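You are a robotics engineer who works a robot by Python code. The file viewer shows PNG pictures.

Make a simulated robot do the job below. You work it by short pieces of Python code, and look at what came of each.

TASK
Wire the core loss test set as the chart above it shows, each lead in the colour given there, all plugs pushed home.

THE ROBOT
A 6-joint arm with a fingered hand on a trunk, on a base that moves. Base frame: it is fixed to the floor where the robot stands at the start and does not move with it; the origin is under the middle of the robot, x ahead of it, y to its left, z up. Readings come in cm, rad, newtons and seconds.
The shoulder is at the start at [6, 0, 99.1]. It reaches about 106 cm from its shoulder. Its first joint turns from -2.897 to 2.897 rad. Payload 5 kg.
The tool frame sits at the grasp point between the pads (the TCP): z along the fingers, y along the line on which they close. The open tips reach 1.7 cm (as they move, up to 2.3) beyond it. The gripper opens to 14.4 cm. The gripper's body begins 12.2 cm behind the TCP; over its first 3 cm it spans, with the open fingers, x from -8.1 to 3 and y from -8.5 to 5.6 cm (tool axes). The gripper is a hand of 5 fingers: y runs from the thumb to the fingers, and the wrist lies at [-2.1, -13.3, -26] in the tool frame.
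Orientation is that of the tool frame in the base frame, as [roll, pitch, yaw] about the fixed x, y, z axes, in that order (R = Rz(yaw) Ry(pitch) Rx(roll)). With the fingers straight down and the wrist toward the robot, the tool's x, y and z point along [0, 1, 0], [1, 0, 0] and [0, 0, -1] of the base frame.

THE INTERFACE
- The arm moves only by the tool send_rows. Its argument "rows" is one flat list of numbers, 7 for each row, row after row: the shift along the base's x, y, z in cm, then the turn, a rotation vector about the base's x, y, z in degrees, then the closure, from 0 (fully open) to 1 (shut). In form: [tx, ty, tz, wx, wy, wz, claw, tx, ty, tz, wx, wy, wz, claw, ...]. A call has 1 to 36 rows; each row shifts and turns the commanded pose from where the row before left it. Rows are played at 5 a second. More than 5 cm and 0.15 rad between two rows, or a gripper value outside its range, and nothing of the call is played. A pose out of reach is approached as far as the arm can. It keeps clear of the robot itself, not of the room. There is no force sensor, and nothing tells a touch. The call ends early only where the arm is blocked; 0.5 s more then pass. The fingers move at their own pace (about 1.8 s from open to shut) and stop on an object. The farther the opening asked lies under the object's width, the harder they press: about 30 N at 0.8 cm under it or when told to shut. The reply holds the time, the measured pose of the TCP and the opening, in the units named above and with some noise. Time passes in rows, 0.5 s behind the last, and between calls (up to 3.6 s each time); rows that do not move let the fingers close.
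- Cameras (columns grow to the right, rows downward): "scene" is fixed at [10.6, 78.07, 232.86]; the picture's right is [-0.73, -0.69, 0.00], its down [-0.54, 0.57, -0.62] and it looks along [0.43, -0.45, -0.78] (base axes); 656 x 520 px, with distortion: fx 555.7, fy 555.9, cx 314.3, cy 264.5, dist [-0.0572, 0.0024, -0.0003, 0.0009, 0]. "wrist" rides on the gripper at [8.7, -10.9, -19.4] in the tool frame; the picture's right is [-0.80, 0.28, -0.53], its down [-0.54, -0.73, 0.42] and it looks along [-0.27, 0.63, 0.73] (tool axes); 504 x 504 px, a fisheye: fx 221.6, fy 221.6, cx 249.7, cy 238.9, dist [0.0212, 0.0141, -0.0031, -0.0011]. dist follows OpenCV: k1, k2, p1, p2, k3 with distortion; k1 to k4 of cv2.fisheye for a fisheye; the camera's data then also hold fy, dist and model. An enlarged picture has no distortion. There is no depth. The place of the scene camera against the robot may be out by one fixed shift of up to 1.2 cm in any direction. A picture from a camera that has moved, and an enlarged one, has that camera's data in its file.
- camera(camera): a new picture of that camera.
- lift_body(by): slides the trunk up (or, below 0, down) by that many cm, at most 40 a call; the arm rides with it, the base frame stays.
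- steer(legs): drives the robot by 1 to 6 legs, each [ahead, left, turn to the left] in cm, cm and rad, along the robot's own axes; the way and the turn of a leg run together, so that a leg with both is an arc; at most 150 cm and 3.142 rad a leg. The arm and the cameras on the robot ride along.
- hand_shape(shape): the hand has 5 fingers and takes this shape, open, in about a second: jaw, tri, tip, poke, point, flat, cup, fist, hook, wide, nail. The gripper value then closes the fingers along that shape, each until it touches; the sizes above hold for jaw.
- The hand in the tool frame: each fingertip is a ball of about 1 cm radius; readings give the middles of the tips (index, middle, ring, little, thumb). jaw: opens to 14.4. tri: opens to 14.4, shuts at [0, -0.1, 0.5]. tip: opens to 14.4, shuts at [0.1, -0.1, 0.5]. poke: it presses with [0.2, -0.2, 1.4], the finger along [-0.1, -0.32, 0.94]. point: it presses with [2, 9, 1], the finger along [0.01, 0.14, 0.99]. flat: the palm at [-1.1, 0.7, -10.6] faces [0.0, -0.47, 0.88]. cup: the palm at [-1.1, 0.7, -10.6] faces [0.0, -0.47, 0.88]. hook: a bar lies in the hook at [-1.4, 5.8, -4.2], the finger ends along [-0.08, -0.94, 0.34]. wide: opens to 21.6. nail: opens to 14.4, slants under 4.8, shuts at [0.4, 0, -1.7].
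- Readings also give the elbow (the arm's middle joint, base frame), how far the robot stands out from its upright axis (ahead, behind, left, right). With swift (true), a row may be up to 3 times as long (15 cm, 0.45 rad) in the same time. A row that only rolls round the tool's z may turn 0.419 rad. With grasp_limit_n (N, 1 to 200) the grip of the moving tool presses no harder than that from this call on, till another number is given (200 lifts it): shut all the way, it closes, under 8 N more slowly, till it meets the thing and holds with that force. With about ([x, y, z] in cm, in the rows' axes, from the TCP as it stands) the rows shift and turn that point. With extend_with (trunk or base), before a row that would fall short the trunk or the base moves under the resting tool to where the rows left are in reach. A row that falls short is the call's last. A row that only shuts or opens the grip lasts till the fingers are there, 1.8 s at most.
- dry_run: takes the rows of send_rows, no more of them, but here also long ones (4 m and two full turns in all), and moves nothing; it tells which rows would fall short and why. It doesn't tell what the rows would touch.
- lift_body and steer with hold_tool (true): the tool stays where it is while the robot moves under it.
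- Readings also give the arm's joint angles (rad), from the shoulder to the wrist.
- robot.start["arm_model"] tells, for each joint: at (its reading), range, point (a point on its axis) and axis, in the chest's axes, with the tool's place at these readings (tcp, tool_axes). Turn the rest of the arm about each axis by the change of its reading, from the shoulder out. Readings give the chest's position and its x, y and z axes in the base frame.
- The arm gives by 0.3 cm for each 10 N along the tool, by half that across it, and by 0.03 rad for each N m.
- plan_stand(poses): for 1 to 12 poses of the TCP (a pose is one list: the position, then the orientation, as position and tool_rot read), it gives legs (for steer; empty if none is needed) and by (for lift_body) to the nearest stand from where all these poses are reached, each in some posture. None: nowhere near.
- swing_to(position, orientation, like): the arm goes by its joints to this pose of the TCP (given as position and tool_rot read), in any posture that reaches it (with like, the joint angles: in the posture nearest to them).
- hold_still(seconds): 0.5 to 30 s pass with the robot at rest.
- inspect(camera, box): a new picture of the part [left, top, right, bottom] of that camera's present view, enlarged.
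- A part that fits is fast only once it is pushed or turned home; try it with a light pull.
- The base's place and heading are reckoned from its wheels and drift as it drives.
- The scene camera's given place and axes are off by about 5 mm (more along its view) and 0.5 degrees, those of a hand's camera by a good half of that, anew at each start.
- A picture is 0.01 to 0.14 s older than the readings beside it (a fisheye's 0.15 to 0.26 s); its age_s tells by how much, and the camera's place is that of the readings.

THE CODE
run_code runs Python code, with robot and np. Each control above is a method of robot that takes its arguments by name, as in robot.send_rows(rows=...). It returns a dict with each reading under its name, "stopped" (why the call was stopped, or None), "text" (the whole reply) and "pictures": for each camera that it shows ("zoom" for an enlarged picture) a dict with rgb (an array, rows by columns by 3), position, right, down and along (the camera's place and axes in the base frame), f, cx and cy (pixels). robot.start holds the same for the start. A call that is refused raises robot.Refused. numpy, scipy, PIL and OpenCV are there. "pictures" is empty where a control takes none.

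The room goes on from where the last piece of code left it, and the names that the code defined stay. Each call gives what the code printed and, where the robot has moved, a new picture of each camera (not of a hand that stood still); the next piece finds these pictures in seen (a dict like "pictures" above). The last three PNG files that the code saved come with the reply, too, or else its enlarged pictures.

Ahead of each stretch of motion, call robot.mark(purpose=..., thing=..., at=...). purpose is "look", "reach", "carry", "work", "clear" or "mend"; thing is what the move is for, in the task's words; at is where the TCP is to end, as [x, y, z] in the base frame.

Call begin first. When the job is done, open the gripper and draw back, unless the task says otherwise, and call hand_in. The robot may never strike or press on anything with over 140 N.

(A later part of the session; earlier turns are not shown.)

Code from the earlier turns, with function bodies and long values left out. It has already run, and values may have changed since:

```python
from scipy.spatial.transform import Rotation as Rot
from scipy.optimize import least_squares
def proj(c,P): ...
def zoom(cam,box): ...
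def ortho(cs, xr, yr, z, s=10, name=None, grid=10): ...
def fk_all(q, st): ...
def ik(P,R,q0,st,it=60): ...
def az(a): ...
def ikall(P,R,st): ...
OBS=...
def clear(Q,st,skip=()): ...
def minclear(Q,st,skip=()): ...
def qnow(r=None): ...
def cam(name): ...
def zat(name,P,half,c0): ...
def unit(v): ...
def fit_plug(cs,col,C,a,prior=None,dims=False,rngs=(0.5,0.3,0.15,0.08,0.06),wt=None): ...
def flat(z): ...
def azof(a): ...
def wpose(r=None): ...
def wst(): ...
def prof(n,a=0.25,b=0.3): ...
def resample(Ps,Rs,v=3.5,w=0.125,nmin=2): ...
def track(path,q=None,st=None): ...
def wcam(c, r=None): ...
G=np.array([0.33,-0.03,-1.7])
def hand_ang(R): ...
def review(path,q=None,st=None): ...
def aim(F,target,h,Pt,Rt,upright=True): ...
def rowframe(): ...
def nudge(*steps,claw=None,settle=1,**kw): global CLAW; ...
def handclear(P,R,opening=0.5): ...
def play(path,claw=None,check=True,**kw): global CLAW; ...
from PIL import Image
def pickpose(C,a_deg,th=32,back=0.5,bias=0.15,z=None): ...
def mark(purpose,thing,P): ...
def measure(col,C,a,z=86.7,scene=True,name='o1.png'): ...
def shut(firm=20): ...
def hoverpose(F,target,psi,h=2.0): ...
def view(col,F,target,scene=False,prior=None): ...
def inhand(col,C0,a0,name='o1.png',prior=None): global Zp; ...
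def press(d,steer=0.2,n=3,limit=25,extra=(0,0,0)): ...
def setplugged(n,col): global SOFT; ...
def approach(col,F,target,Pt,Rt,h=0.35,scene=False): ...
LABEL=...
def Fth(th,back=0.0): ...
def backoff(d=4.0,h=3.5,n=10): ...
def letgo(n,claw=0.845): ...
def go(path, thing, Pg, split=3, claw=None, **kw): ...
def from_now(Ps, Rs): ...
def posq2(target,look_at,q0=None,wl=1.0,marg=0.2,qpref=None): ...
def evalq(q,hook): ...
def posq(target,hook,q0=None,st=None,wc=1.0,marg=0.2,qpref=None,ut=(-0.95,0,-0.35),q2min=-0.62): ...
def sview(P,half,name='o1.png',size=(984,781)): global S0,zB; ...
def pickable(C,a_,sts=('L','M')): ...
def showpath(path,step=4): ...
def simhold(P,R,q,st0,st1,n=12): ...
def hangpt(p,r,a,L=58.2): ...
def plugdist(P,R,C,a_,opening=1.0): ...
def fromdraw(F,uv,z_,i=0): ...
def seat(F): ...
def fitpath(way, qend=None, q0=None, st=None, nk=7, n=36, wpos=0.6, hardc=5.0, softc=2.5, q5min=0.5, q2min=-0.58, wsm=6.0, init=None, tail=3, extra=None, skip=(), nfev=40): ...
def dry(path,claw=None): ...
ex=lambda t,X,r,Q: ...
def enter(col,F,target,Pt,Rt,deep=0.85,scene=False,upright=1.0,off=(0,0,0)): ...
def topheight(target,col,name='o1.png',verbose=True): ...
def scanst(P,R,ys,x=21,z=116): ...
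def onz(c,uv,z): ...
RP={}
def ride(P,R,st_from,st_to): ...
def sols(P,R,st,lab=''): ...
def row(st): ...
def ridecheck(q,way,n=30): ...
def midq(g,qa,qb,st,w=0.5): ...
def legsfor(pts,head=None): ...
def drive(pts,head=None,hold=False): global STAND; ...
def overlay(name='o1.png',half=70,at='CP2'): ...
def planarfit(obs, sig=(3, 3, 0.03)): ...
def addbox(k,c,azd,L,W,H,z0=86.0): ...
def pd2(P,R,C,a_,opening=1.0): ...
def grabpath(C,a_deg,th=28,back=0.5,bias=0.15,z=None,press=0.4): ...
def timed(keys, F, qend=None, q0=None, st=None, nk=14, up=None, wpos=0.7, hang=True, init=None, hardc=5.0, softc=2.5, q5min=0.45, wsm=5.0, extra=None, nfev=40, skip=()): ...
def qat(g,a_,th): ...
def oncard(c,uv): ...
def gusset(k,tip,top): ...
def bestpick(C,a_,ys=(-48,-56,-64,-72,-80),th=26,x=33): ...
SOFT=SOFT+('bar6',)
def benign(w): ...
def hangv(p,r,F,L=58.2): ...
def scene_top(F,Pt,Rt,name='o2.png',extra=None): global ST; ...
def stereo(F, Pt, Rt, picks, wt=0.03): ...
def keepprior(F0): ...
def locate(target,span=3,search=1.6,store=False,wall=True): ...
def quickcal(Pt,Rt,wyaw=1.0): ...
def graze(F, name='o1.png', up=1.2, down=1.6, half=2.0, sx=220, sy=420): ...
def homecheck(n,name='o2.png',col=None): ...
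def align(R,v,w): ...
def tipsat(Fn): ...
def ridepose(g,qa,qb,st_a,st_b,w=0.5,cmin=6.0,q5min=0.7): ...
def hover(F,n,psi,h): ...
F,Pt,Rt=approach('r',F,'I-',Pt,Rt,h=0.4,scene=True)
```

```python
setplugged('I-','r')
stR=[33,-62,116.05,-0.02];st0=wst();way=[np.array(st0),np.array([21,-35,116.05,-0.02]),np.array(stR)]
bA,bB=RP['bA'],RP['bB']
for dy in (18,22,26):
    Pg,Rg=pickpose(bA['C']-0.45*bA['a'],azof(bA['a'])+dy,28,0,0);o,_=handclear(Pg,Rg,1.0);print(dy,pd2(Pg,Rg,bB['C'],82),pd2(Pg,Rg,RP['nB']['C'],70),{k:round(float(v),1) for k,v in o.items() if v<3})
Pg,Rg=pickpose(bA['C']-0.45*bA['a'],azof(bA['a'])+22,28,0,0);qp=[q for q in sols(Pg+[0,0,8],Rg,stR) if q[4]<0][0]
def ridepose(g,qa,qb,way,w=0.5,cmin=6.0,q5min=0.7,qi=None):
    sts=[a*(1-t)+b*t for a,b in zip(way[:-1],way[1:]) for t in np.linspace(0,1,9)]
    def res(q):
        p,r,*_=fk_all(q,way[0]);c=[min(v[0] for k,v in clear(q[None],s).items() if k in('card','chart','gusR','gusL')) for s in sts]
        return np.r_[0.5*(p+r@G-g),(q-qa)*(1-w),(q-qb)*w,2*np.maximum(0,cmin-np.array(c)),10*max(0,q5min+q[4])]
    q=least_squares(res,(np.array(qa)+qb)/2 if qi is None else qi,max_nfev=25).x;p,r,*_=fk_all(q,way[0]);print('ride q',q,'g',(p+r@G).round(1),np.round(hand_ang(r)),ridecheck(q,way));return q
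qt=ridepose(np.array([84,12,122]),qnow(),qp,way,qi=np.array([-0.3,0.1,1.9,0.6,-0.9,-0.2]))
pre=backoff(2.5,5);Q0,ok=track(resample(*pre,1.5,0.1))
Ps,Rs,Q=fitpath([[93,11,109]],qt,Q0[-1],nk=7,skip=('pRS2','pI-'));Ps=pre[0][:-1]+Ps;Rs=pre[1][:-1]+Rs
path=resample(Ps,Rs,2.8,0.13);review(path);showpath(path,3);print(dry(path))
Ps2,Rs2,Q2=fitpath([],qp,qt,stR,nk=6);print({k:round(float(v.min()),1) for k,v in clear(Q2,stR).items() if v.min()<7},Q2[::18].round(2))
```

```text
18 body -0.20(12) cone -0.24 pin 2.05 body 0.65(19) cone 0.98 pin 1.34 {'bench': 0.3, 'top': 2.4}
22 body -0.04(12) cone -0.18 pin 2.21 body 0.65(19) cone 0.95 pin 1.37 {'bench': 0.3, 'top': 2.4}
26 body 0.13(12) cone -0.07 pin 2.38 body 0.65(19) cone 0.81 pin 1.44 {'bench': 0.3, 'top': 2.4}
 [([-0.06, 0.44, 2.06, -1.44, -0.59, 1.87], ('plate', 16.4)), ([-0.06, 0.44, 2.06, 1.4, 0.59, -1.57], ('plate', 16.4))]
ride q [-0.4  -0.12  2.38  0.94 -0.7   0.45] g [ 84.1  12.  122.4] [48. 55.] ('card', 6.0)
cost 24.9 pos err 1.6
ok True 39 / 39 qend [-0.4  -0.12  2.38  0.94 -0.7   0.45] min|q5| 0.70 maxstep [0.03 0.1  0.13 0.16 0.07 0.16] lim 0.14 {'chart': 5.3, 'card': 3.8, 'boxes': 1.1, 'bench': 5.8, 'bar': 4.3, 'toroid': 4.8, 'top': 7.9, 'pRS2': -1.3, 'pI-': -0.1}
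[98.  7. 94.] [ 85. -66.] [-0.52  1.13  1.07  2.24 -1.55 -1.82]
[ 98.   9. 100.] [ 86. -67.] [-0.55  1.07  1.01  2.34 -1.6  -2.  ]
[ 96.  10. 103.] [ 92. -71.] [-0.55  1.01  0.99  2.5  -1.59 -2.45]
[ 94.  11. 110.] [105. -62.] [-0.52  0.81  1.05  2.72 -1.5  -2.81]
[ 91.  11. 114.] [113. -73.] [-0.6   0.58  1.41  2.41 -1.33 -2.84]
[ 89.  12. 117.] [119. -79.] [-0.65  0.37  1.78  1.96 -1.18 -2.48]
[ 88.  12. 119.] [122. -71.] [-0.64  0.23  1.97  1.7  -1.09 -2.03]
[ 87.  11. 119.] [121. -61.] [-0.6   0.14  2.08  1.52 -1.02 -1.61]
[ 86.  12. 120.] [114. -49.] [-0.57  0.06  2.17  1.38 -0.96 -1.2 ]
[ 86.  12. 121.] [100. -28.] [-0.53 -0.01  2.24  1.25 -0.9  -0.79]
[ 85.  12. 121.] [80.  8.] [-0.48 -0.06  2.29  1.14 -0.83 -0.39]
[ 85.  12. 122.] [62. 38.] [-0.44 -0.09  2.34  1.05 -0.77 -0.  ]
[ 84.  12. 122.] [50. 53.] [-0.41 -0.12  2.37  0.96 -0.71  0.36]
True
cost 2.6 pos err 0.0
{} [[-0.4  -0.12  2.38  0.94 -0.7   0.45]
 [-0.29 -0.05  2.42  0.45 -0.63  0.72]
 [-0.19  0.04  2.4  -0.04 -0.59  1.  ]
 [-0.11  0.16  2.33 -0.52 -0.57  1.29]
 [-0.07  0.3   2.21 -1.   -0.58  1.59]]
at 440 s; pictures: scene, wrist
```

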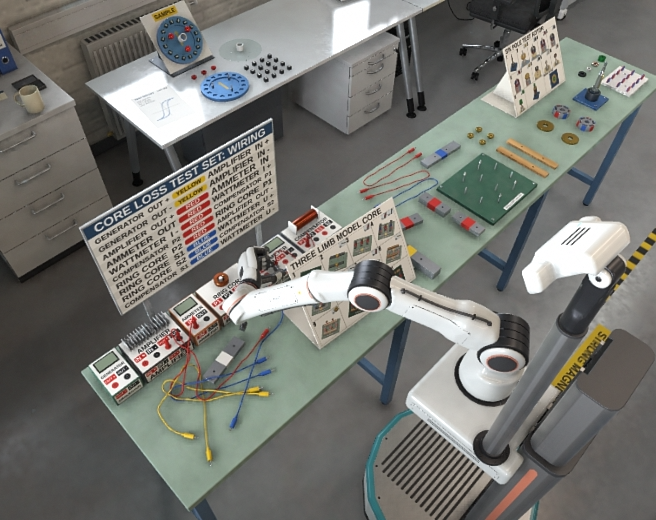

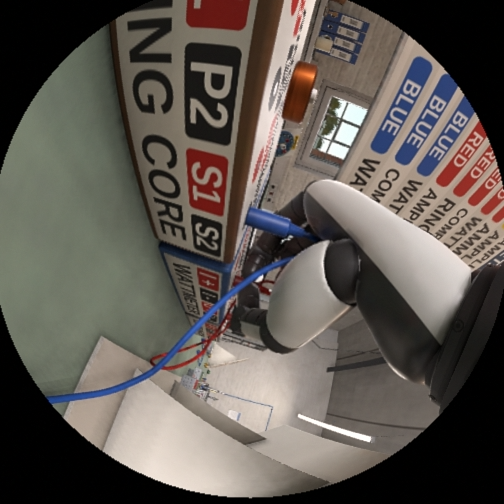

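```python
qt=ridepose(np.array([90,11,121]),np.array([-0.52,0.25,1.85,1.7,-1.1,-1.1]),qp,way,w=0.1,qi=np.array([-0.52,0.25,1.85,1.7,-1.1,-1.1]))
Ps,Rs,Q=fitpath([[95,10,109]],qt,Q0[-1],nk=6,skip=('pRS2','pI-'),hardc=4.0);Ps=pre[0][:-1]+Ps;Rs=pre[1][:-1]+Rs
path=resample(Ps,Rs,2.8,0.13);review(path);showpath(path,3);print(dry(path))
Ps2,Rs2,Q2=fitpath([],qp,qt,stR,nk=7);print({k:round(float(v.min()),1) for k,v in clear(Q2,stR).items() if v.min()<7},Q2[::18].round(2),len(resample(Ps2,Rs2,2.8,0.13)) )
```

```text
ride q [-0.56  0.18  1.92  1.74 -1.05 -1.34] g [ 90.3  11.  121.5] [ 97. -40.] ('card', 6.0)
cost 1.8 pos err 0.3
ok True 18 / 18 qend [-0.56  0.18  1.92  1.74 -1.05 -1.34] min|q5| 1.05 maxstep [0.02 0.1  0.11 0.14 0.07 0.07] lim 0.40 {'chart': 5.2, 'card': 3.9, 'boxes': 1.2, 'bench': 5.8, 'bar': 4.3, 'toroid': 4.8, 'top': 7.9, 'pRS2': -1.3, 'pI-': -0.1}
[98.  7. 94.] [ 85. -66.] [-0.52  1.13  1.07  2.24 -1.55 -1.82]
[ 98.   9. 100.] [ 83. -60.] [-0.54  1.03  1.07  2.33 -1.57 -1.82]
[ 96.  10. 105.] [ 73. -41.] [-0.52  0.82  1.22  2.42 -1.47 -1.62]
[ 95.  10. 110.] [ 62. -21.] [-0.49  0.6   1.39  2.46 -1.32 -1.41]
[ 92.  11. 117.] [ 71. -17.] [-0.52  0.34  1.69  2.17 -1.13 -1.31]
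[ 91.  11. 121.] [ 92. -35.] [-0.56  0.21  1.88  1.82 -1.05 -1.33]
True
cost 6.0 pos err 0.0
{} [[-0.56  0.18  1.92  1.74 -1.05 -1.34]
 [-0.48  0.13  2.2   1.14 -0.91 -0.71]
 [-0.33  0.13  2.33  0.5  -0.79 -0.07]
 [-0.17  0.2   2.32 -0.15 -0.7   0.58]
 [-0.07  0.32  2.21 -0.82 -0.63  1.24]] 15
at 440 s; pictures: scene, wrist
```

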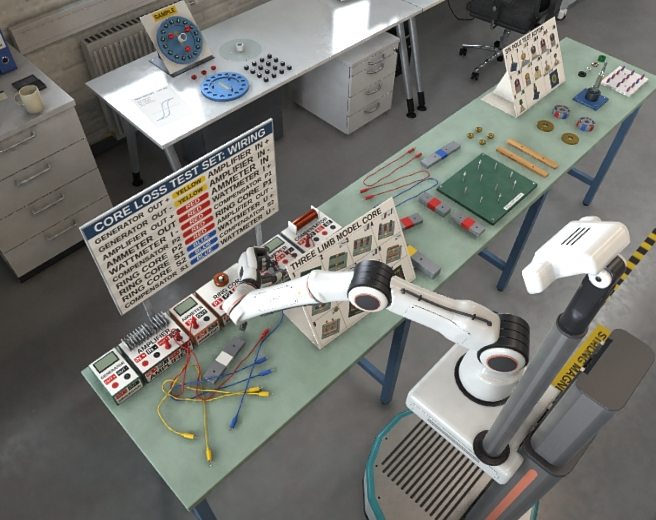

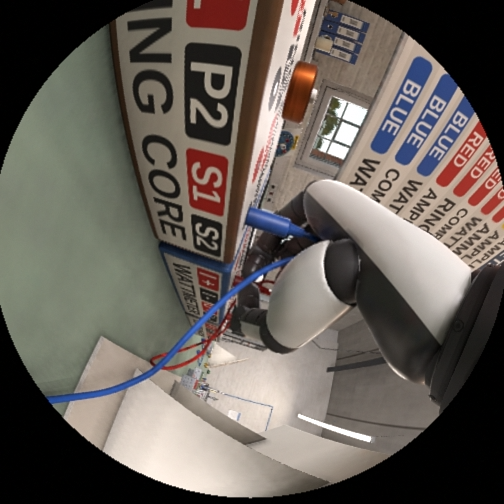

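```python
letgo('I-')
pre=backoff(2.5,5);Ps=pre[0][:-1]+Ps[9:];Rs=pre[1][:-1]+Rs[9:]
path=resample(Ps,Rs,2.6,0.13);assert dry(path);play(path+[path[-1]])
print(ridecheck(qnow(),way))
def wortho(xr,yr,z,s,name,pts=None,half=60):
    Wf=wcam(cam('wrist'));cs_=[Wf]+[wcam(zat('wrist',np.array([x,y,z]),half,Wf)) for x,y in pts];ortho(cs_,xr,yr,z,s,name,5)
wortho((80,108),(-26,32),90,20,'o1.png',[(94,-12),(94,18),(94,2)],50);homecheck('I-')
```

```text
t 441.8 stop None pos [97.72, 9.01, 93.45] rot [3.107, 1.146, 1.493] w 2.4 tips [0.29, 2.25, -1.6] [0.33, -2.33, -1.82] q [-0.52  1.13  1.08  2.23 -1.54 -1.81] st [ 20.46  -3.43 116.19   0.03]
t 446.0 stop None pos [91.03, 13.77, 120.65] rot [2.5, 0.52, 1.381] w 2.4 tips [0.29, 2.25, -1.6] [0.33, -2.33, -1.82] q [-0.56  0.19  1.91  1.74 -1.04 -1.34] st [ 20.44  -3.49 116.2    0.03]
  err [-0.02  0.05  0.01] [-1.  1.  3.] rows 19
('card', 6.2)
at 446 s; pictures: scene, wrist, o1.png, o2.png
```

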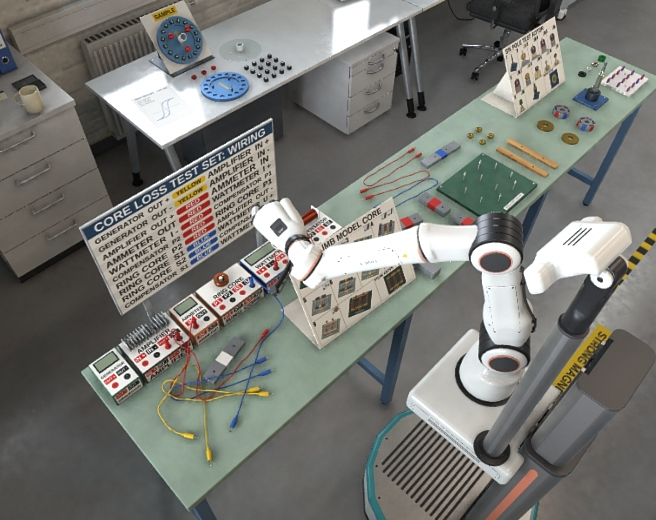

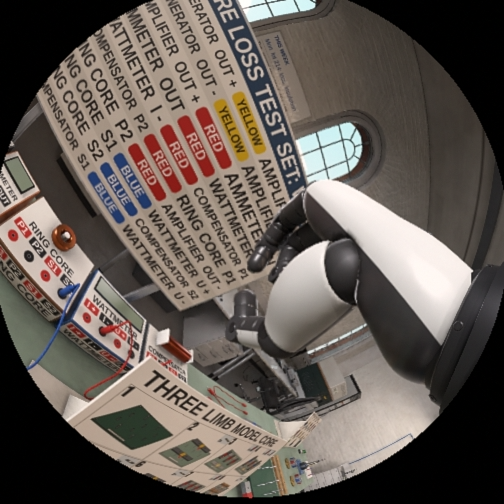

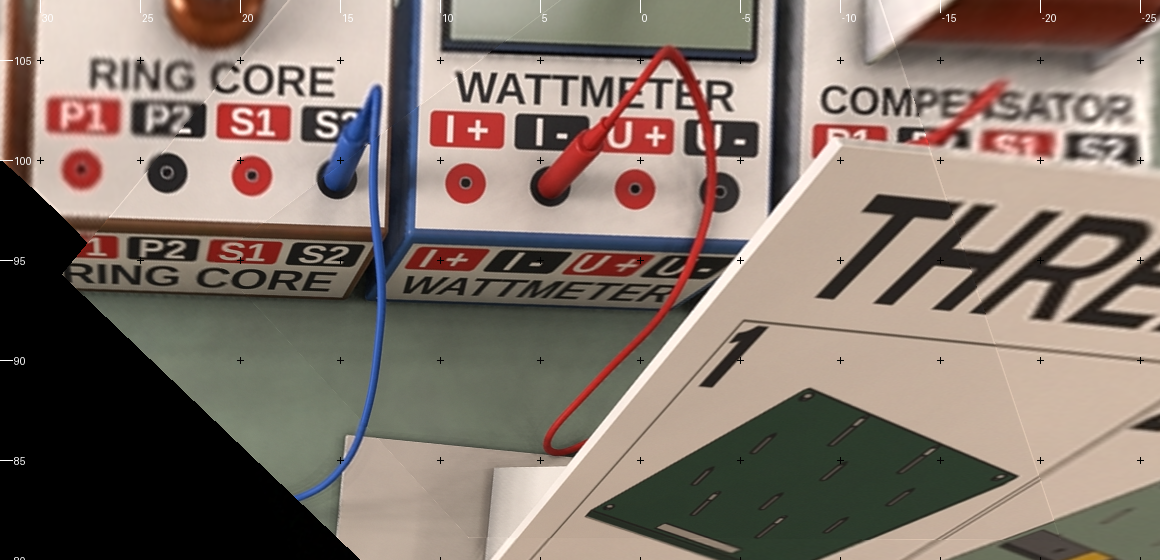

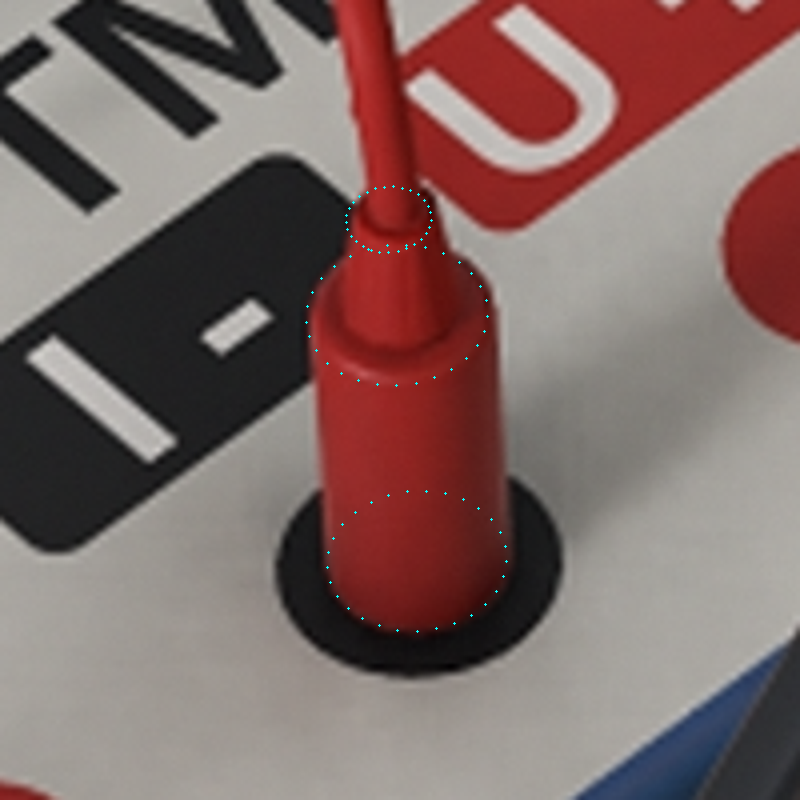

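```python
mark('reach','blue lead',Pg)
drive([(21,-35),(32.7,-62)],-0.02)
Wf=wcam(cam('wrist'));ob=[]
for k in ('ma','nA','nB','bA','bB'):
    uv=proj(Wf,RP[k]['C']);col='b' if k[0]=='b' else 'r'
    if np.hypot(*(uv-[250,239]))>235: print(k,'out');continue
    c=wcam(zat('wrist',RP[k]['C'],30,Wf));Fk=fit_plug([c],col,RP[k]['C'],RP[k]['a'],flat(86.65),rngs=(1.2,0.6,0.3,0.15,0.08));print(k,Fk['C']-RP[k]['C'],Fk['n'],Fk['rms'])
    if Fk['n'][0]>40: ob.append((RP[k]['C'],c['position'],unit(Fk['C']-c['position'])))
overlay('o1.png',45,'CS1')
```

```text
legs [[1.772, -30.632, -0.005], [12.238, -26.761, 0.0]]
t 450.0 stop None pos [106.83, -41.74, 120.63] rot [2.499, 0.522, 1.382] w 2.4 tips [0.29, 2.25, -1.6] [0.33, -2.33, -1.82] q [-0.56  0.19  1.91  1.74 -1.04 -1.34] st [ 36.31 -59.26 116.17   0.03]
stand 9 [ 33.21 -60.74 116.07  -0.01]
ma [ 0.15  1.02 -0.  ] [60] [0.34]
nA [0.24 1.1  0.  ] [68] [0.39]
nB out
bA out
bB out
at 450 s; pictures: scene, wrist, o1.png
```

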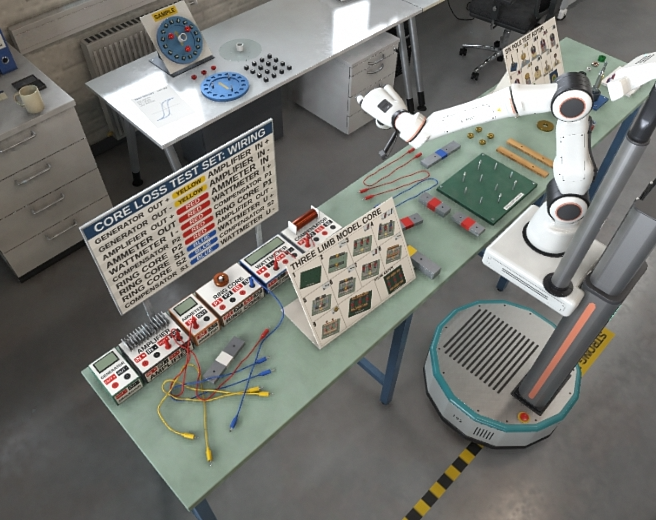

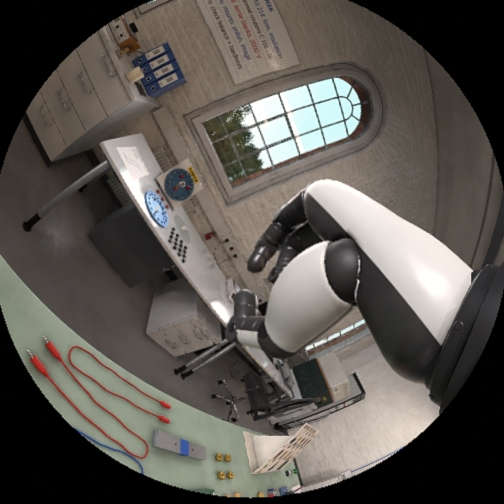

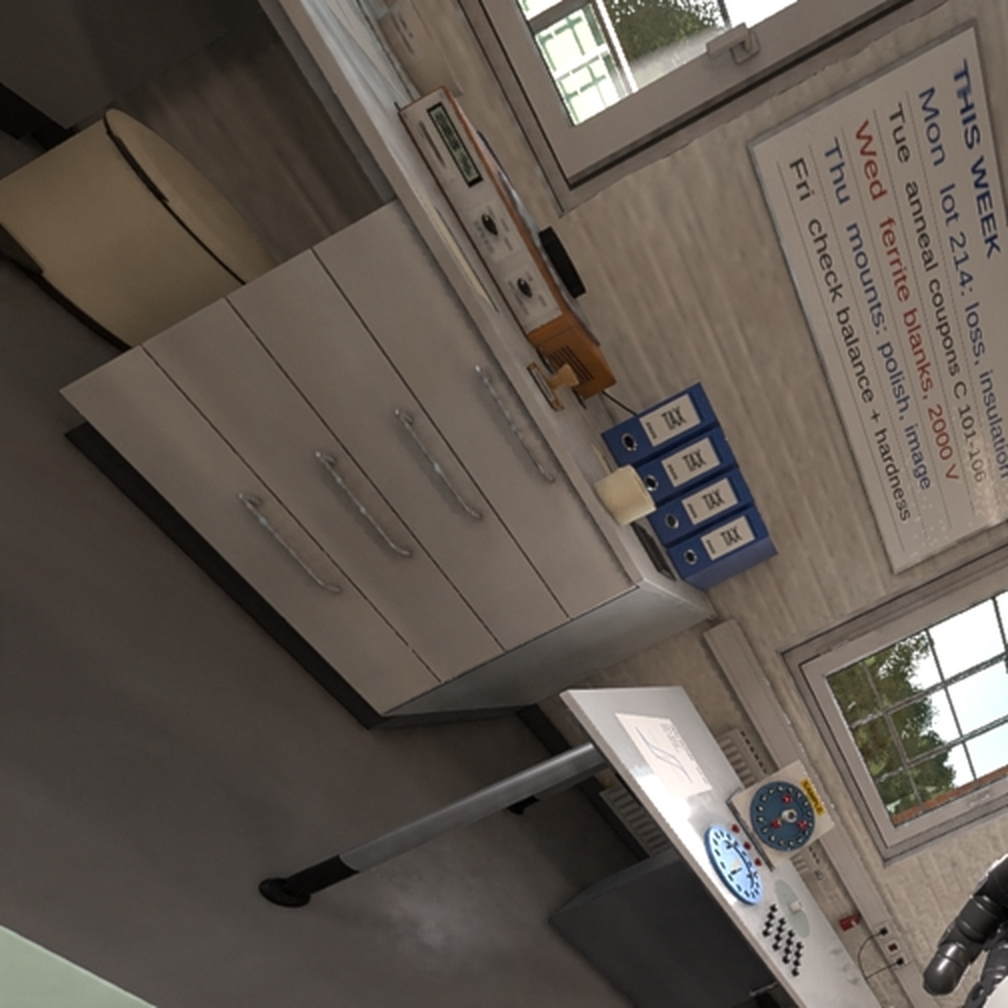

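```python
planarfit(ob,sig=(3,3,0.01))
def pre_grasp(Pg,Rg,h=7,back=2.5): return Pg+[0,0,h]-back*az(hand_ang(Rg)[0])
qp=[q for q in ikall(pre_grasp(Pg,Rg),Rg,wst()) if q[4]<0][0]
def resq(Ps,Rs,Q,v=2.8,w=0.13,dq=0.17):
    # as resample, and no joint turns more than dq a row
    Ps=np.array(Ps);Rr=Rot.from_matrix(np.array(Rs));dr=(Rr[1:]*Rr[:-1].inv()).as_rotvec();j=np.zeros(len(dr));j[len(dr)-len(Q)+1:]=np.abs(np.diff(Q,axis=0)).max(1)
    d=np.maximum(np.maximum(np.linalg.norm(np.diff(Ps,axis=0),axis=1)/v,np.linalg.norm(dr,axis=1)/w),j/dq)+1e-9;s=np.r_[0,np.cumsum(d)];n=max(2,int(np.ceil(s[-1]/0.85)))
    while True:
        u=prof(n,min(.25,2/n),min(.35,3/n))
        if np.diff(np.r_[0,u]).max()*s[-1]<=1.05: break
        n+=1
    out=[]
    for x in u*s[-1]:
        i=min(np.searchsorted(s,x,'right')-1,len(d)-1);f=(x-s[i])/d[i];out.append((Ps[i]+f*(Ps[i+1]-Ps[i]),(Rot.from_rotvec(f*dr[i])*Rr[i]).as_matrix()))
    return out
Ps,Rs,Q=fitpath([],qp,nk=7);path=resq(*from_now(Ps,Rs),Q);review(path);assert dry(path)
go(path,'blue lead',Pg)
Fn=measure('b',bA['C'],bA['a'],86.55,False);Fo=measure('b',bB['C'],bB['a'],86.55,False,'o2.png')
```

```text
planar [-0.19 -1.27  0.  ] sd [0.08 0.34 0.  ] cost 0.2
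stand 9 [ 0.08 -5.2  -0.1   0.    0.   -0.04] [ 33.02 -62.01 116.07  -0.01]
cost 6.1 pos err 0.0
ok True 23 / 23 qend [ 0.    0.48  2.04 -1.44 -0.63  1.85] min|q5| 0.63 maxstep [0.04 0.03 0.08 0.16 0.03 0.16] lim 0.23 {'card': 7.2, 'bench': 7.3}
t 455.2 stop None pos [97.95, -40.61, 92.86] rot [-3.141, -0.489, 1.854] w 2.4 tips [0.29, 2.25, -1.6] [0.33, -2.33, -1.82] q [ 0.01  0.48  2.04 -1.45 -0.63  1.86] st [ 36.34 -59.31 116.17   0.03]
  err [ 0.05 -0.09 -0.06] [ 0.  1. -1.] rows 24
b C [ 94.81 -43.28  86.55] a [ 0.13  0.99 -0.  ] az 82.6 [58] [0.47]
b C [ 90.82 -42.76  86.55] a [ 0.13  0.99 -0.  ] az 82.6 [67] [0.46]
at 455 s; pictures: scene, wrist, o1.png, o2.png
```

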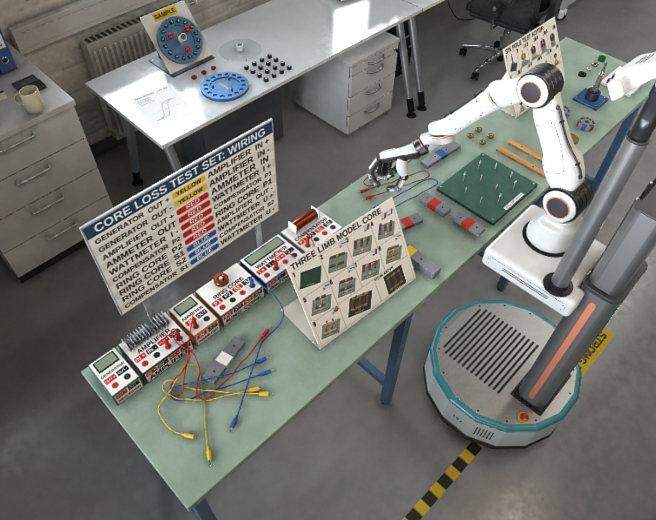

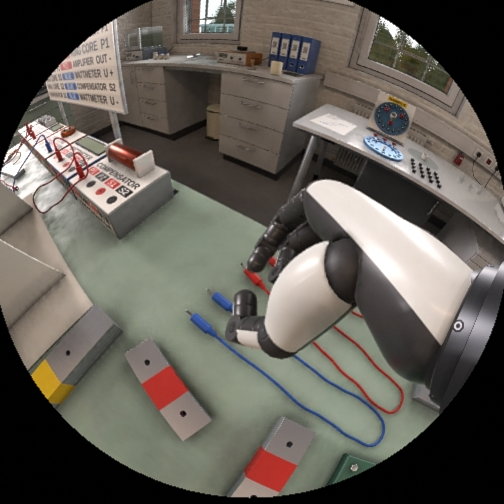

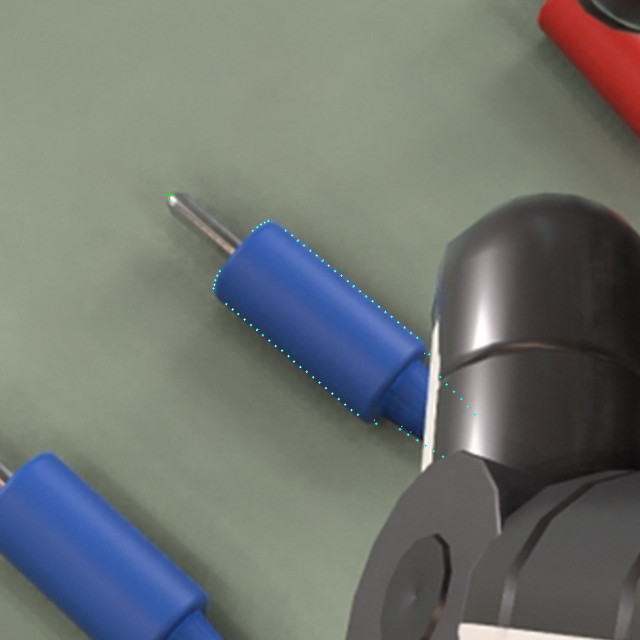

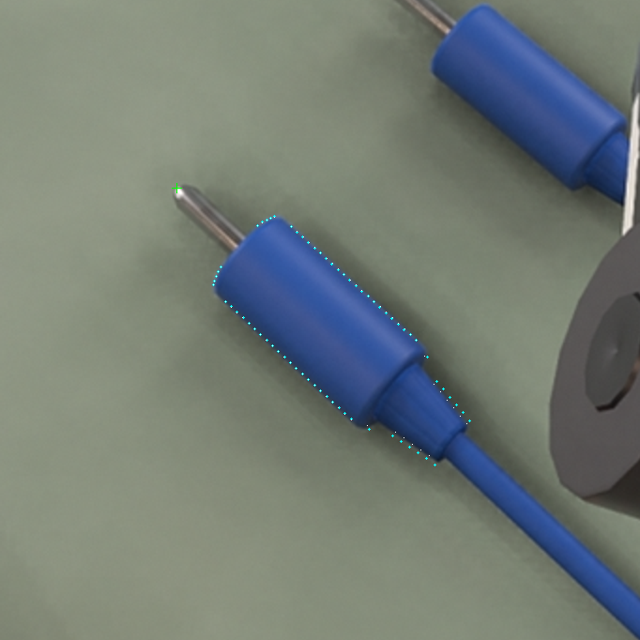

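```python
addbox('bar3',(80,-58),-2,12,4.2,2.5)
OBS['plate0']=(np.array([58.5,-65,86.]),OBS['plate'][1],np.array([31,26,1.7]));OBS['plate']=(np.array([60.5,-68.5,86.]),OBS['plate'][1],np.array([26,21,7.]));SOFT=SOFT+('plate0',)
st=wst()
for y in (-54,-58,-62,-66):
    s=''
    for x in (87.5,89,90.5,92,93.5,95):
        best=None
        for a_ in (245,255,265,275,285):
            for th in (22,28):
                P,R=pickpose(np.array([x,y,86.7]),a_,th,0.5);o,_=handclear(P-[0,0,.4],R,1.0);m=min(v for k,v in o.items() if k not in('bench','top'))
                if best and min(m,1.0)-0.01*abs(a_-265)<=best[0]: continue
                q,ok=ik(P,R,np.array([-0.4,1.2,0.9,-2.5,-2.1,1.4]),st)
                if ok and q[2]>0.45 and np.all(np.abs(q[3:])<[2.78,2.75,2.9]) and minclear(q[None],st,SOFT)[1]>2: best=(min(m,1.0)-0.01*abs(a_-265),m,a_,th)
        s+='%16s'%('-' if best is None else '%.1f az%d th%d'%best[1:])
    print(y,s)
sols(*pickpose(np.array([91.5,-62,86.7]),260,26),st)
```

```text
-54   1.1 az255 th22  1.8 az265 th22  2.0 az265 th22  2.6 az265 th22  3.5 az265 th22  4.3 az265 th22
-58  -0.9 az245 th22 -0.8 az245 th28  0.2 az245 th28  1.4 az245 th22  1.3 az265 th22  2.5 az265 th22
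-62  -0.8 az265 th22 -0.8 az265 th22 -0.1 az245 th22  1.1 az245 th22  1.4 az265 th22  2.7 az265 th22
-66  -0.3 az245 th22 -0.0 az255 th22  1.2 az245 th22  1.8 az265 th22  3.0 az265 th22  4.1 az265 th22
 [([-0.17, 1.1, 1.09, -2.55, -2.12, 1.25], ('plate', 10.0)), ([-0.17, 1.1, 1.09, -0.86, 2.12, 2.93], ('plate', 10.0))]
at 455 s; pictures: none, as the robot has not moved
```

```python
a0=azof(Fn['a']);Cg=Fn['C']-0.5*Fn['a']
path=grabpath(Cg,a0+23,28,0,0.05,press=0.5);review(path);P,R=path[-1];print(pd2(P+[0,0,.4],R,Fo['C'],82.6,1.0))
play(path+[path[-1]]);print(wpose()[0]);Fn=measure('b',Fn['C'],Fn['a'],86.5,False);tipsat(Fn)
```

```text
ok True 7 / 7 qend [-0.04  0.65  2.02 -1.17 -0.63  1.56] min|q5| 0.62 maxstep [0.01 0.04 0.01 0.06 0.01 0.06] lim 0.52 {'bench': -0.2, 'bar3': 7.9, 'top': 1.9, 'bar4': 5.4}
body 0.03(12) cone -0.15 pin 2.31
t 457.3 stop None pos [97.2, -38.13, 85.39] rot [-3.141, -0.495, 1.879] w 2.33 tips [0.3, 2.07, -1.58] [0.38, -2.18, -1.76] q [-0.04  0.64  2.02 -1.18 -0.64  1.57] st [ 36.22 -59.38 116.15   0.03]
  err [ 0.15 -0.06 -0.03] [ 6.  2. -5.] rows 8
[ 94.71 -43.37  85.29]
b C [ 94.89 -43.41  86.5 ] a [0.16 0.99 0.  ] az 81.1 [43] [0.17]
[ 96.84 -43.29  86.82] along 0.42 side 1.90 up 0.32
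[ 92.74 -44.43  87.02] along -1.34 side -1.96 up 0.52
at 458 s; pictures: scene, wrist, o1.png
```

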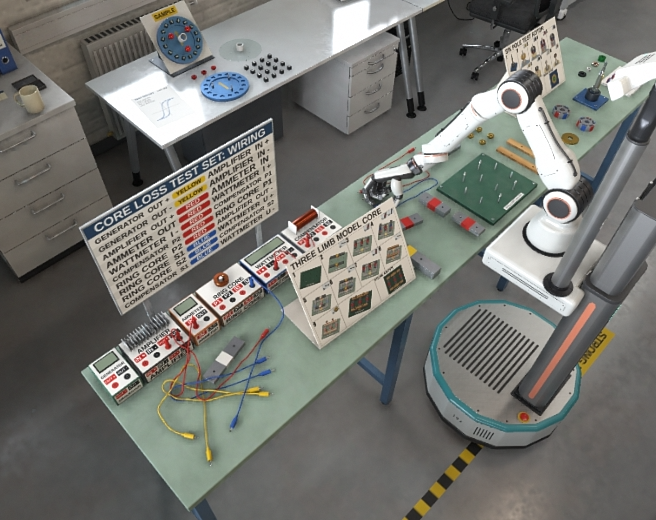

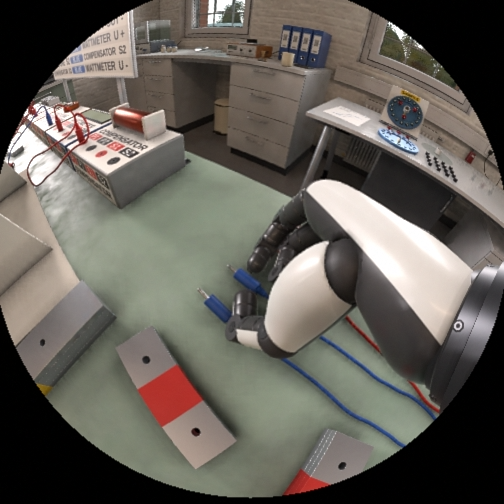

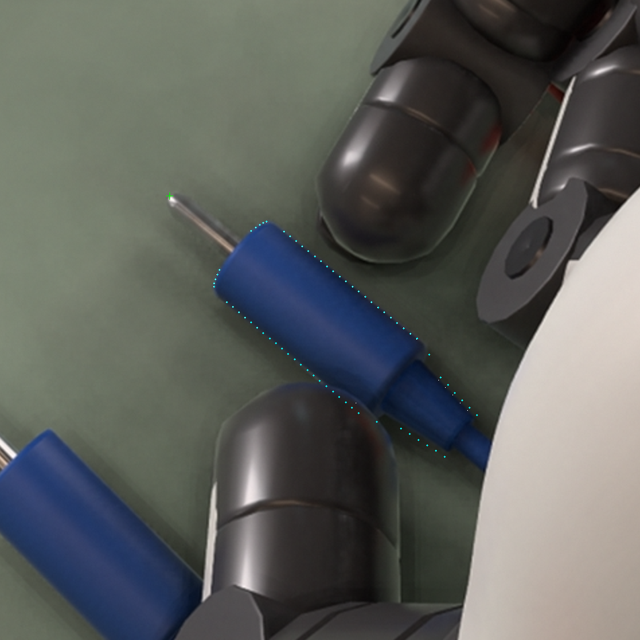

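```python
shut(15)
Fq=Fth(28,0.1);mark('carry','blue lead',hoverpose(Fq,'CS1',218,2.5)[0])
nudge(*[[0,-0.1,.8]]*4,claw=1.0)
F=inhand('b',Fq['C'],Fq['a']);seat(F)
qe=[q for q in ikall(*hover(F,'CS1',218,2.6),wst()) if q[4]<0][0];print(qe)
keys=[(7,(94,-51,52)),(14,(92.5,-50,77)),(18,(91.8,-52,87.5)),(22,(91.6,-59,90.5)),(26,(91.6,-63.5,88.5)),(29,(91.7,-63.5,85.5)),(33,(92,-57,80)),(38,(92.5,-47,71.5)),(43,(93.5,-36,63)),(49,(96,-26,56)),(60,None)]
Ps,Rs,Q=timed(keys,F,qe,up=([0,7,16,31,42,60],[0,0.3,1.5,1.5,0,0]),init=[(18,[0.1,-0.2,2.1,-0.5,-1.1,2.8]),(30,[0.2,-0.2,2.2,-0.4,-1.2,2.7])],nk=14)
path=list(zip(*from_now(Ps,Rs)))[1:];review(path);print(dry(path))
```

```text
t 458.4 stop None pos [97.15, -38.1, 85.4] rot [-3.141, -0.495, 1.879] w 1.11 tips [0.39, 1.37, -1.47] [0.45, -1.72, -1.79] q [-0.04  0.64  2.02 -1.18 -0.64  1.57] st [ 36.22 -59.38 116.15   0.03]
t 459.7 stop None pos [97.09, -38.07, 85.44] rot [-3.141, -0.491, 1.88] w 0.49 tips [0.54, 1.09, -1.55] [0.29, -1.62, -1.81] q [-0.04  0.64  2.02 -1.17 -0.64  1.57] st [ 36.22 -59.37 116.15   0.03]
t 461.1 stop None pos [97.03, -38.53, 88.59] rot [-3.141, -0.492, 1.887] w 0.37 tips [0.54, 1.09, -1.55] [0.29, -1.62, -1.81] q [-0.03  0.57  2.04 -1.29 -0.63  1.68] st [ 36.24 -59.37 116.15   0.03]
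C [ 0.42 -0.13 -0.94] a [ 0.91 -0.02  0.42] theta 25.1 tip [ 2.91 -0.2   0.23] rms 0.15 {'side': 26, 'rel': 12, 'pin': 16, 'tip': 0, 'front': 18, 'frontp': 11, 'rear': 1, 'rearin': 12} [ 5.87  1.55  1.75 -0.21]
tips along/perp (index, thumb) [-0.18, 0.61, -0.45, 0.73]
[-0.43  0.71  1.79 -0.96 -1.1  -0.33]
cost 11.4 err 0.3 step 4.2 turn 0.130
0 g [ 95. -44.  90.] V [ 96. -48.  33.] pin [-0.3  1.   0.1] [-0.03  0.57  2.04 -1.29 -0.63  1.68]
4 g [ 95. -46.  99.] V [ 95. -50.  41.] pin [-0.1  1.   0.2] [ 0.04  0.38  2.16 -1.19 -0.72  1.85]
8 g [ 94. -49. 115.] V [ 94. -51.  56.] pin [0.1 0.8 0.6] [ 0.13  0.07  2.31 -0.99 -0.87  2.17]
12 g [ 93. -49. 130.] V [ 93. -50.  70.] pin [0.1 0.5 0.8] [ 0.14 -0.16  2.37 -0.75 -0.99  2.49]
16 g [ 92. -50. 143.] V [ 92. -50.  83.] pin [0.1 0.2 1. ] [ 0.13 -0.27  2.34 -0.55 -1.08  2.72]
20 g [ 91. -56. 150.] V [ 92. -55.  90.] pin [-0.  0.  1.] [ 0.19 -0.32  2.32 -0.4  -1.13  2.83]
24 g [ 91. -63. 150.] V [ 92. -62.  90.] pin [-0.  -0.1  1. ] [ 0.29 -0.32  2.34 -0.31 -1.17  2.85]
28 g [ 91. -65. 147.] V [ 92. -64.  87.] pin [-0. -0.  1.] [ 0.34 -0.29  2.39 -0.29 -1.22  2.78]
32 g [ 92. -59. 142.] V [ 92. -59.  82.] pin [-0.   0.2  1. ] [ 0.28 -0.24  2.42 -0.34 -1.28  2.59]
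36 g [ 92. -50. 135.] V [ 92. -51.  75.] pin [-0.1  0.5  0.8] [ 0.17 -0.13  2.41 -0.44 -1.33  2.24]
40 g [ 91. -40. 126.] V [ 93. -43.  68.] pin [-0.4  0.8  0.5] [ 0.01  0.02  2.34 -0.55 -1.35  1.78]
44 g [ 91. -31. 118.] V [ 94. -34.  62.] pin [-0.6  0.8  0. ] [-0.15  0.21  2.22 -0.63 -1.31  1.28]
48 g [ 92. -24. 111.] V [ 96. -27.  57.] pin [-0.7  0.6 -0.4] [-0.29  0.38  2.07 -0.71 -1.24  0.78]
52 g [ 94. -20. 105.] V [ 97. -23.  54.] pin [-0.5  0.3 -0.8] [-0.38  0.54  1.94 -0.8  -1.17  0.29]
56 g [ 95. -17. 100.] V [ 99. -20.  51.] pin [-0.2  0.1 -1. ] [-0.42  0.65  1.84 -0.9  -1.12 -0.12]
60 g [ 96. -17.  98.] V [ 99. -20.  50.] pin [-0.  0. -1.] [-0.43  0.71  1.79 -0.96 -1.1  -0.33]
60 g [ 96. -17.  98.] V [ 99. -20.  50.] pin [-0.  0. -1.] [-0.43  0.71  1.79 -0.96 -1.1  -0.33]
ok True 60 / 60 qend [-0.43  0.71  1.79 -0.96 -1.1  -0.33] min|q5| 0.64 maxstep [0.04 0.08 0.04 0.06 0.04 0.13] lim 0.14 {'card': 5.4, 'boxes': 4.7, 'bench': 3.6, 'coil': 3.5, 'top': 5.7, 'bar4': 6.0, 'bar5': 7.6, 'gusR': 7.1, 'pCP1': 5.5}
True
at 461 s; pictures: scene, wrist, o1.png
```

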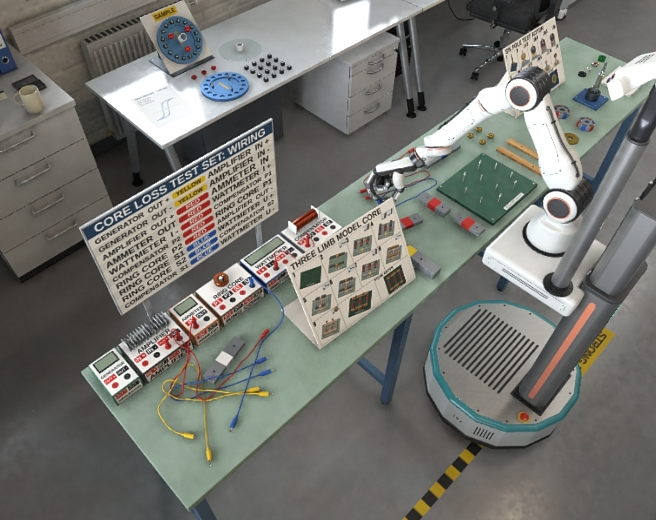

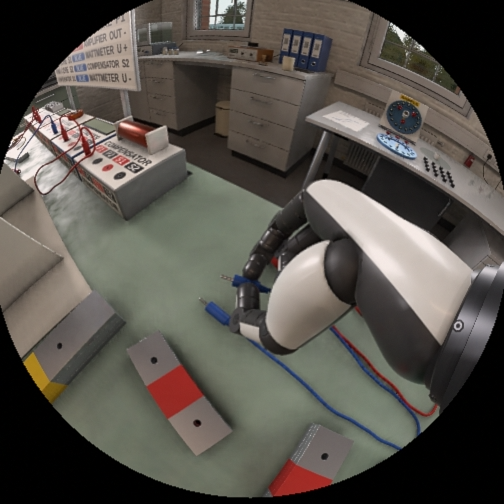

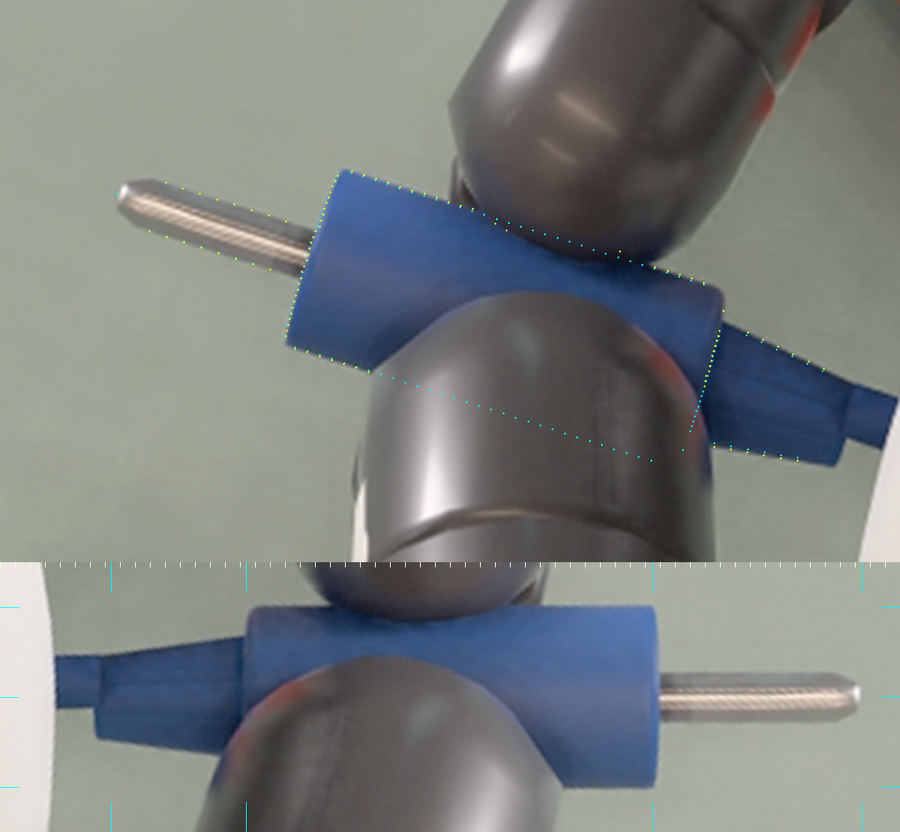

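```python
play(path[:26],1.0)
zz=zoom('scene',(360,130,480,225));Image.fromarray(zz['rgb']).save('o3.png')
play(path[26:]+[path[-1]],1.0)
Pt,Rt,obs=locate('CS1',span=4,store=True)
if len(obs)>=3: quickcal(Pt,Rt)
F,Pt,Rt=view('b',F,'CS1',True);seat(F)
```

```text
t 466.8 stop None pos [95.35, -57.85, 149.02] rot [-0.08, -1.071, -2.097] w 0.33 tips [0.54, 1.09, -1.55] [0.29, -1.62, -1.81] q [ 0.33 -0.31  2.37 -0.29 -1.18  2.82] st [ 36.11 -59.42 116.09   0.03]
  err [-0.18  0.1  -0.09] [ 2.  3. -2.] rows 26
t 475.6 stop None pos [99.1, -10.35, 97.39] rot [3.079, 1.131, -2.495] w 0.26 tips [0.48, 1.03, -1.5] [0.29, -1.62, -1.81] q [-0.42  0.71  1.78 -0.96 -1.1  -0.32] st [ 36.21 -59.23 116.11   0.03]
  err [ 0.31 -0.04 -0.09] [ 1.  3. -1.] rows 35
pnp ['CP2', 'CS1', 'CS2'] e 0.29 shift [0.26 0.22 0.22]
stand 9 [ 0.46 -4.97 -0.1   0.    0.   -0.04] [ 33.   -61.52 116.01  -0.01]
C [ 0.43 -0.16 -0.86] a [ 0.93 -0.03  0.36] theta 21.1 tip [ 2.99 -0.26  0.13] rms 0.26 {'side': 24, 'rel': 11, 'pin': 11, 'tip': 1, 'front': 18, 'frontp': 11, 'rear': 1, 'rearin': 3} [ 0.86 -4.17 -1.65 -0.11]
pnp ['CP2', 'CS1', 'CS2'] e 0.29 shift [0.   0.   0.23]
tip-socket [0.5  0.07 2.71] tilt 4.0
  along view 0.28 across -0.43 axis [-0.05 -0.05 -1.  ]
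tips along/perp (index, thumb) [-0.22, 0.62, -0.42, 0.84]
at 476 s; pictures: scene, wrist, o3.png, o1.png, o2.png
```

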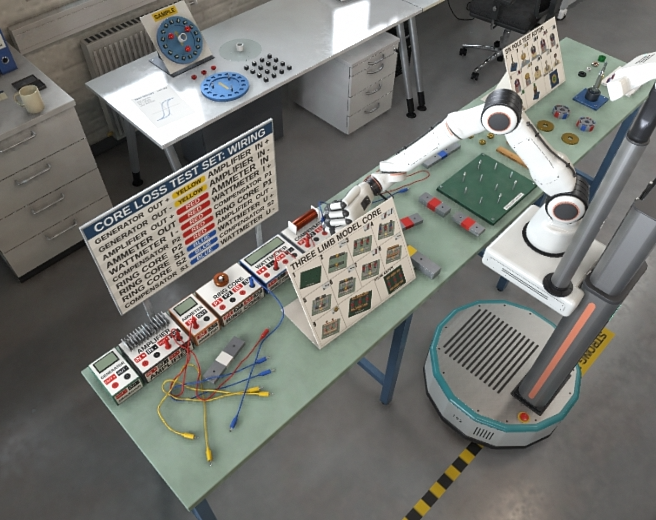

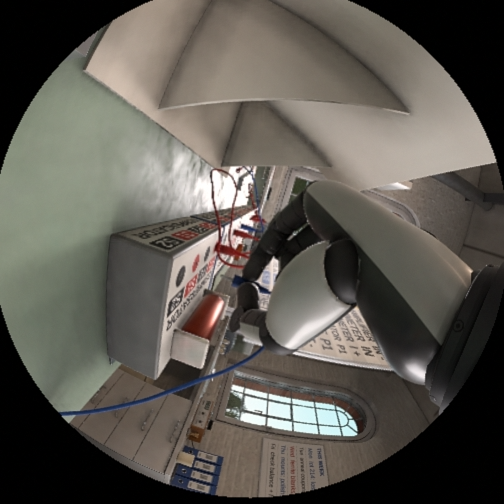

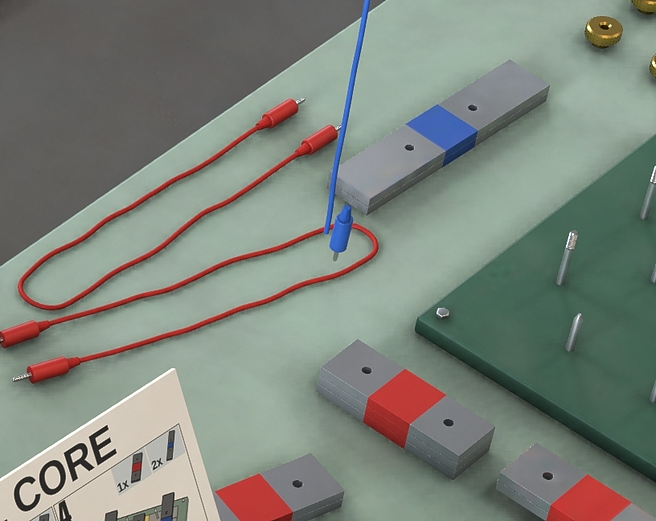

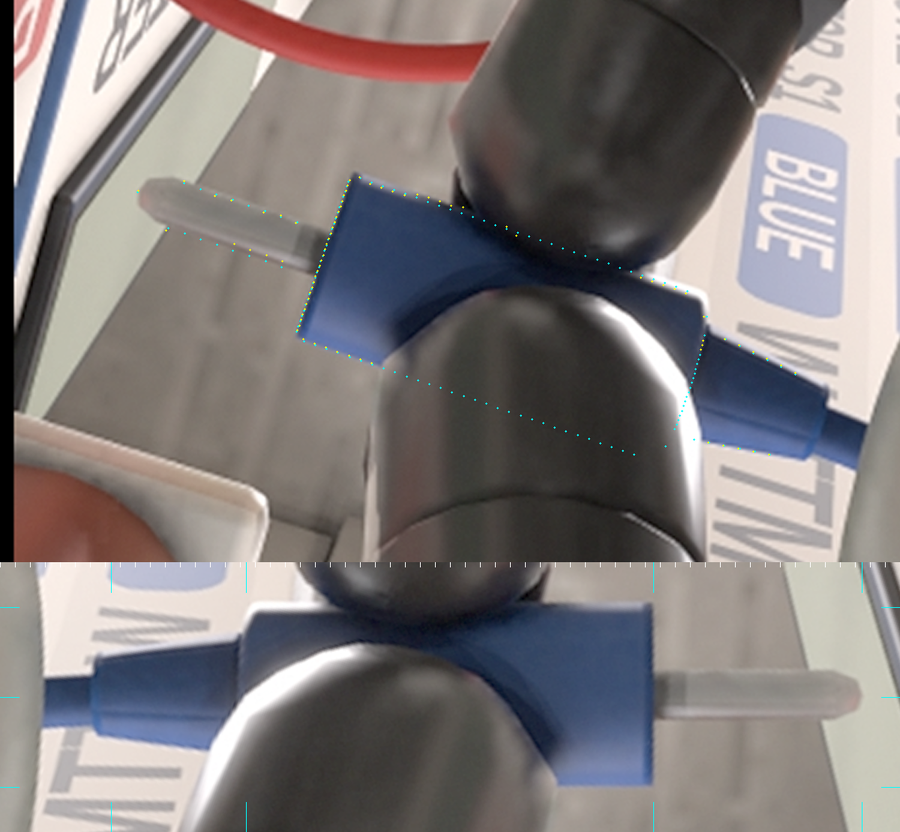

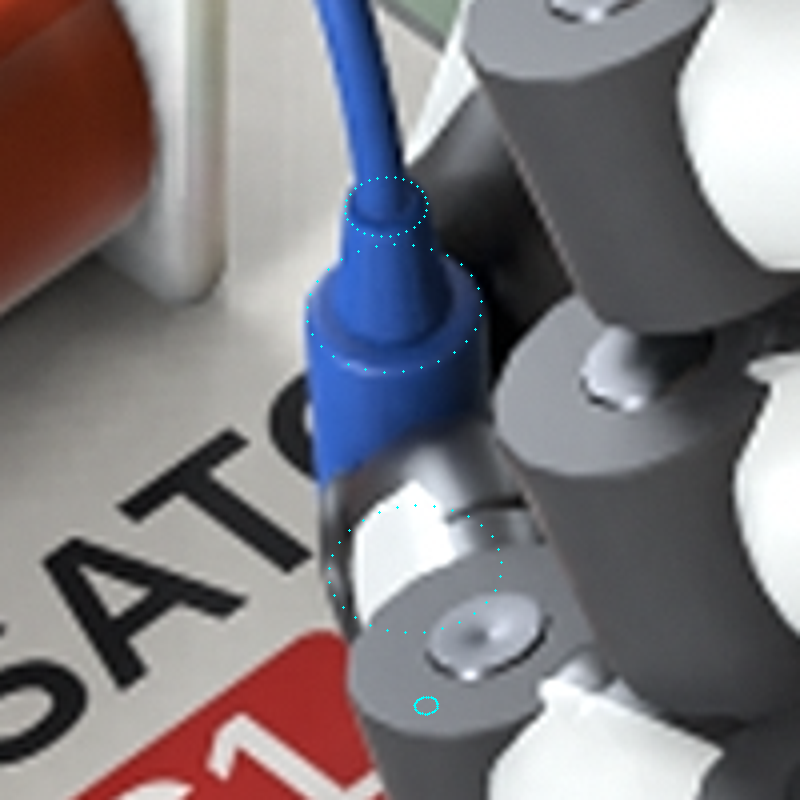

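```python
mark('carry','blue plug to '+LABEL['CS1'],aim(F,'CS1',0.4,Pt,Rt)[0])
F,Pt,Rt=approach('b',F,'CS1',Pt,Rt,h=0.4,scene=True)
graze(F,'o3.png',up=0.5,down=1.3,sy=500)
```

```text
tip-socket [0.5  0.07 2.71] tilt 4.0
tip-socket [0.5  0.07 2.71] tilt 4.0
t 476.9 stop None pos [98.58, -10.58, 95.32] rot [3.061, 1.204, -2.512] w 0.26 tips [0.48, 1.03, -1.5] [0.29, -1.62, -1.81] q [-0.42  0.76  1.82 -0.83 -1.19 -0.47] st [ 36.21 -59.23 116.11   0.03]
  err [0.12 0.   0.16] [-1. -6. -1.] rows 6
C [ 0.42 -0.18 -0.83] a [ 0.93 -0.03  0.36] theta 21.0 tip [ 2.99 -0.27  0.16] rms 0.32 {'side': 24, 'rel': 11, 'pin': 11, 'tip': 1, 'front': 18, 'frontp': 11, 'rear': 1, 'rearin': 4} [ 0.77  1.42 -1.06 -0.07]
pnp ['CP2', 'CS1', 'CS2'] e 0.26 shift [-0.06  0.05  0.16]
tip-socket [0.1  0.05 0.48] tilt 0.2
  along view 0.08 across -0.07 axis [ 0. -0. -1.]
picture right = world [ 0.91 -0.42  0.  ]
at 477 s; pictures: scene, wrist, o1.png, o2.png, o3.png
```

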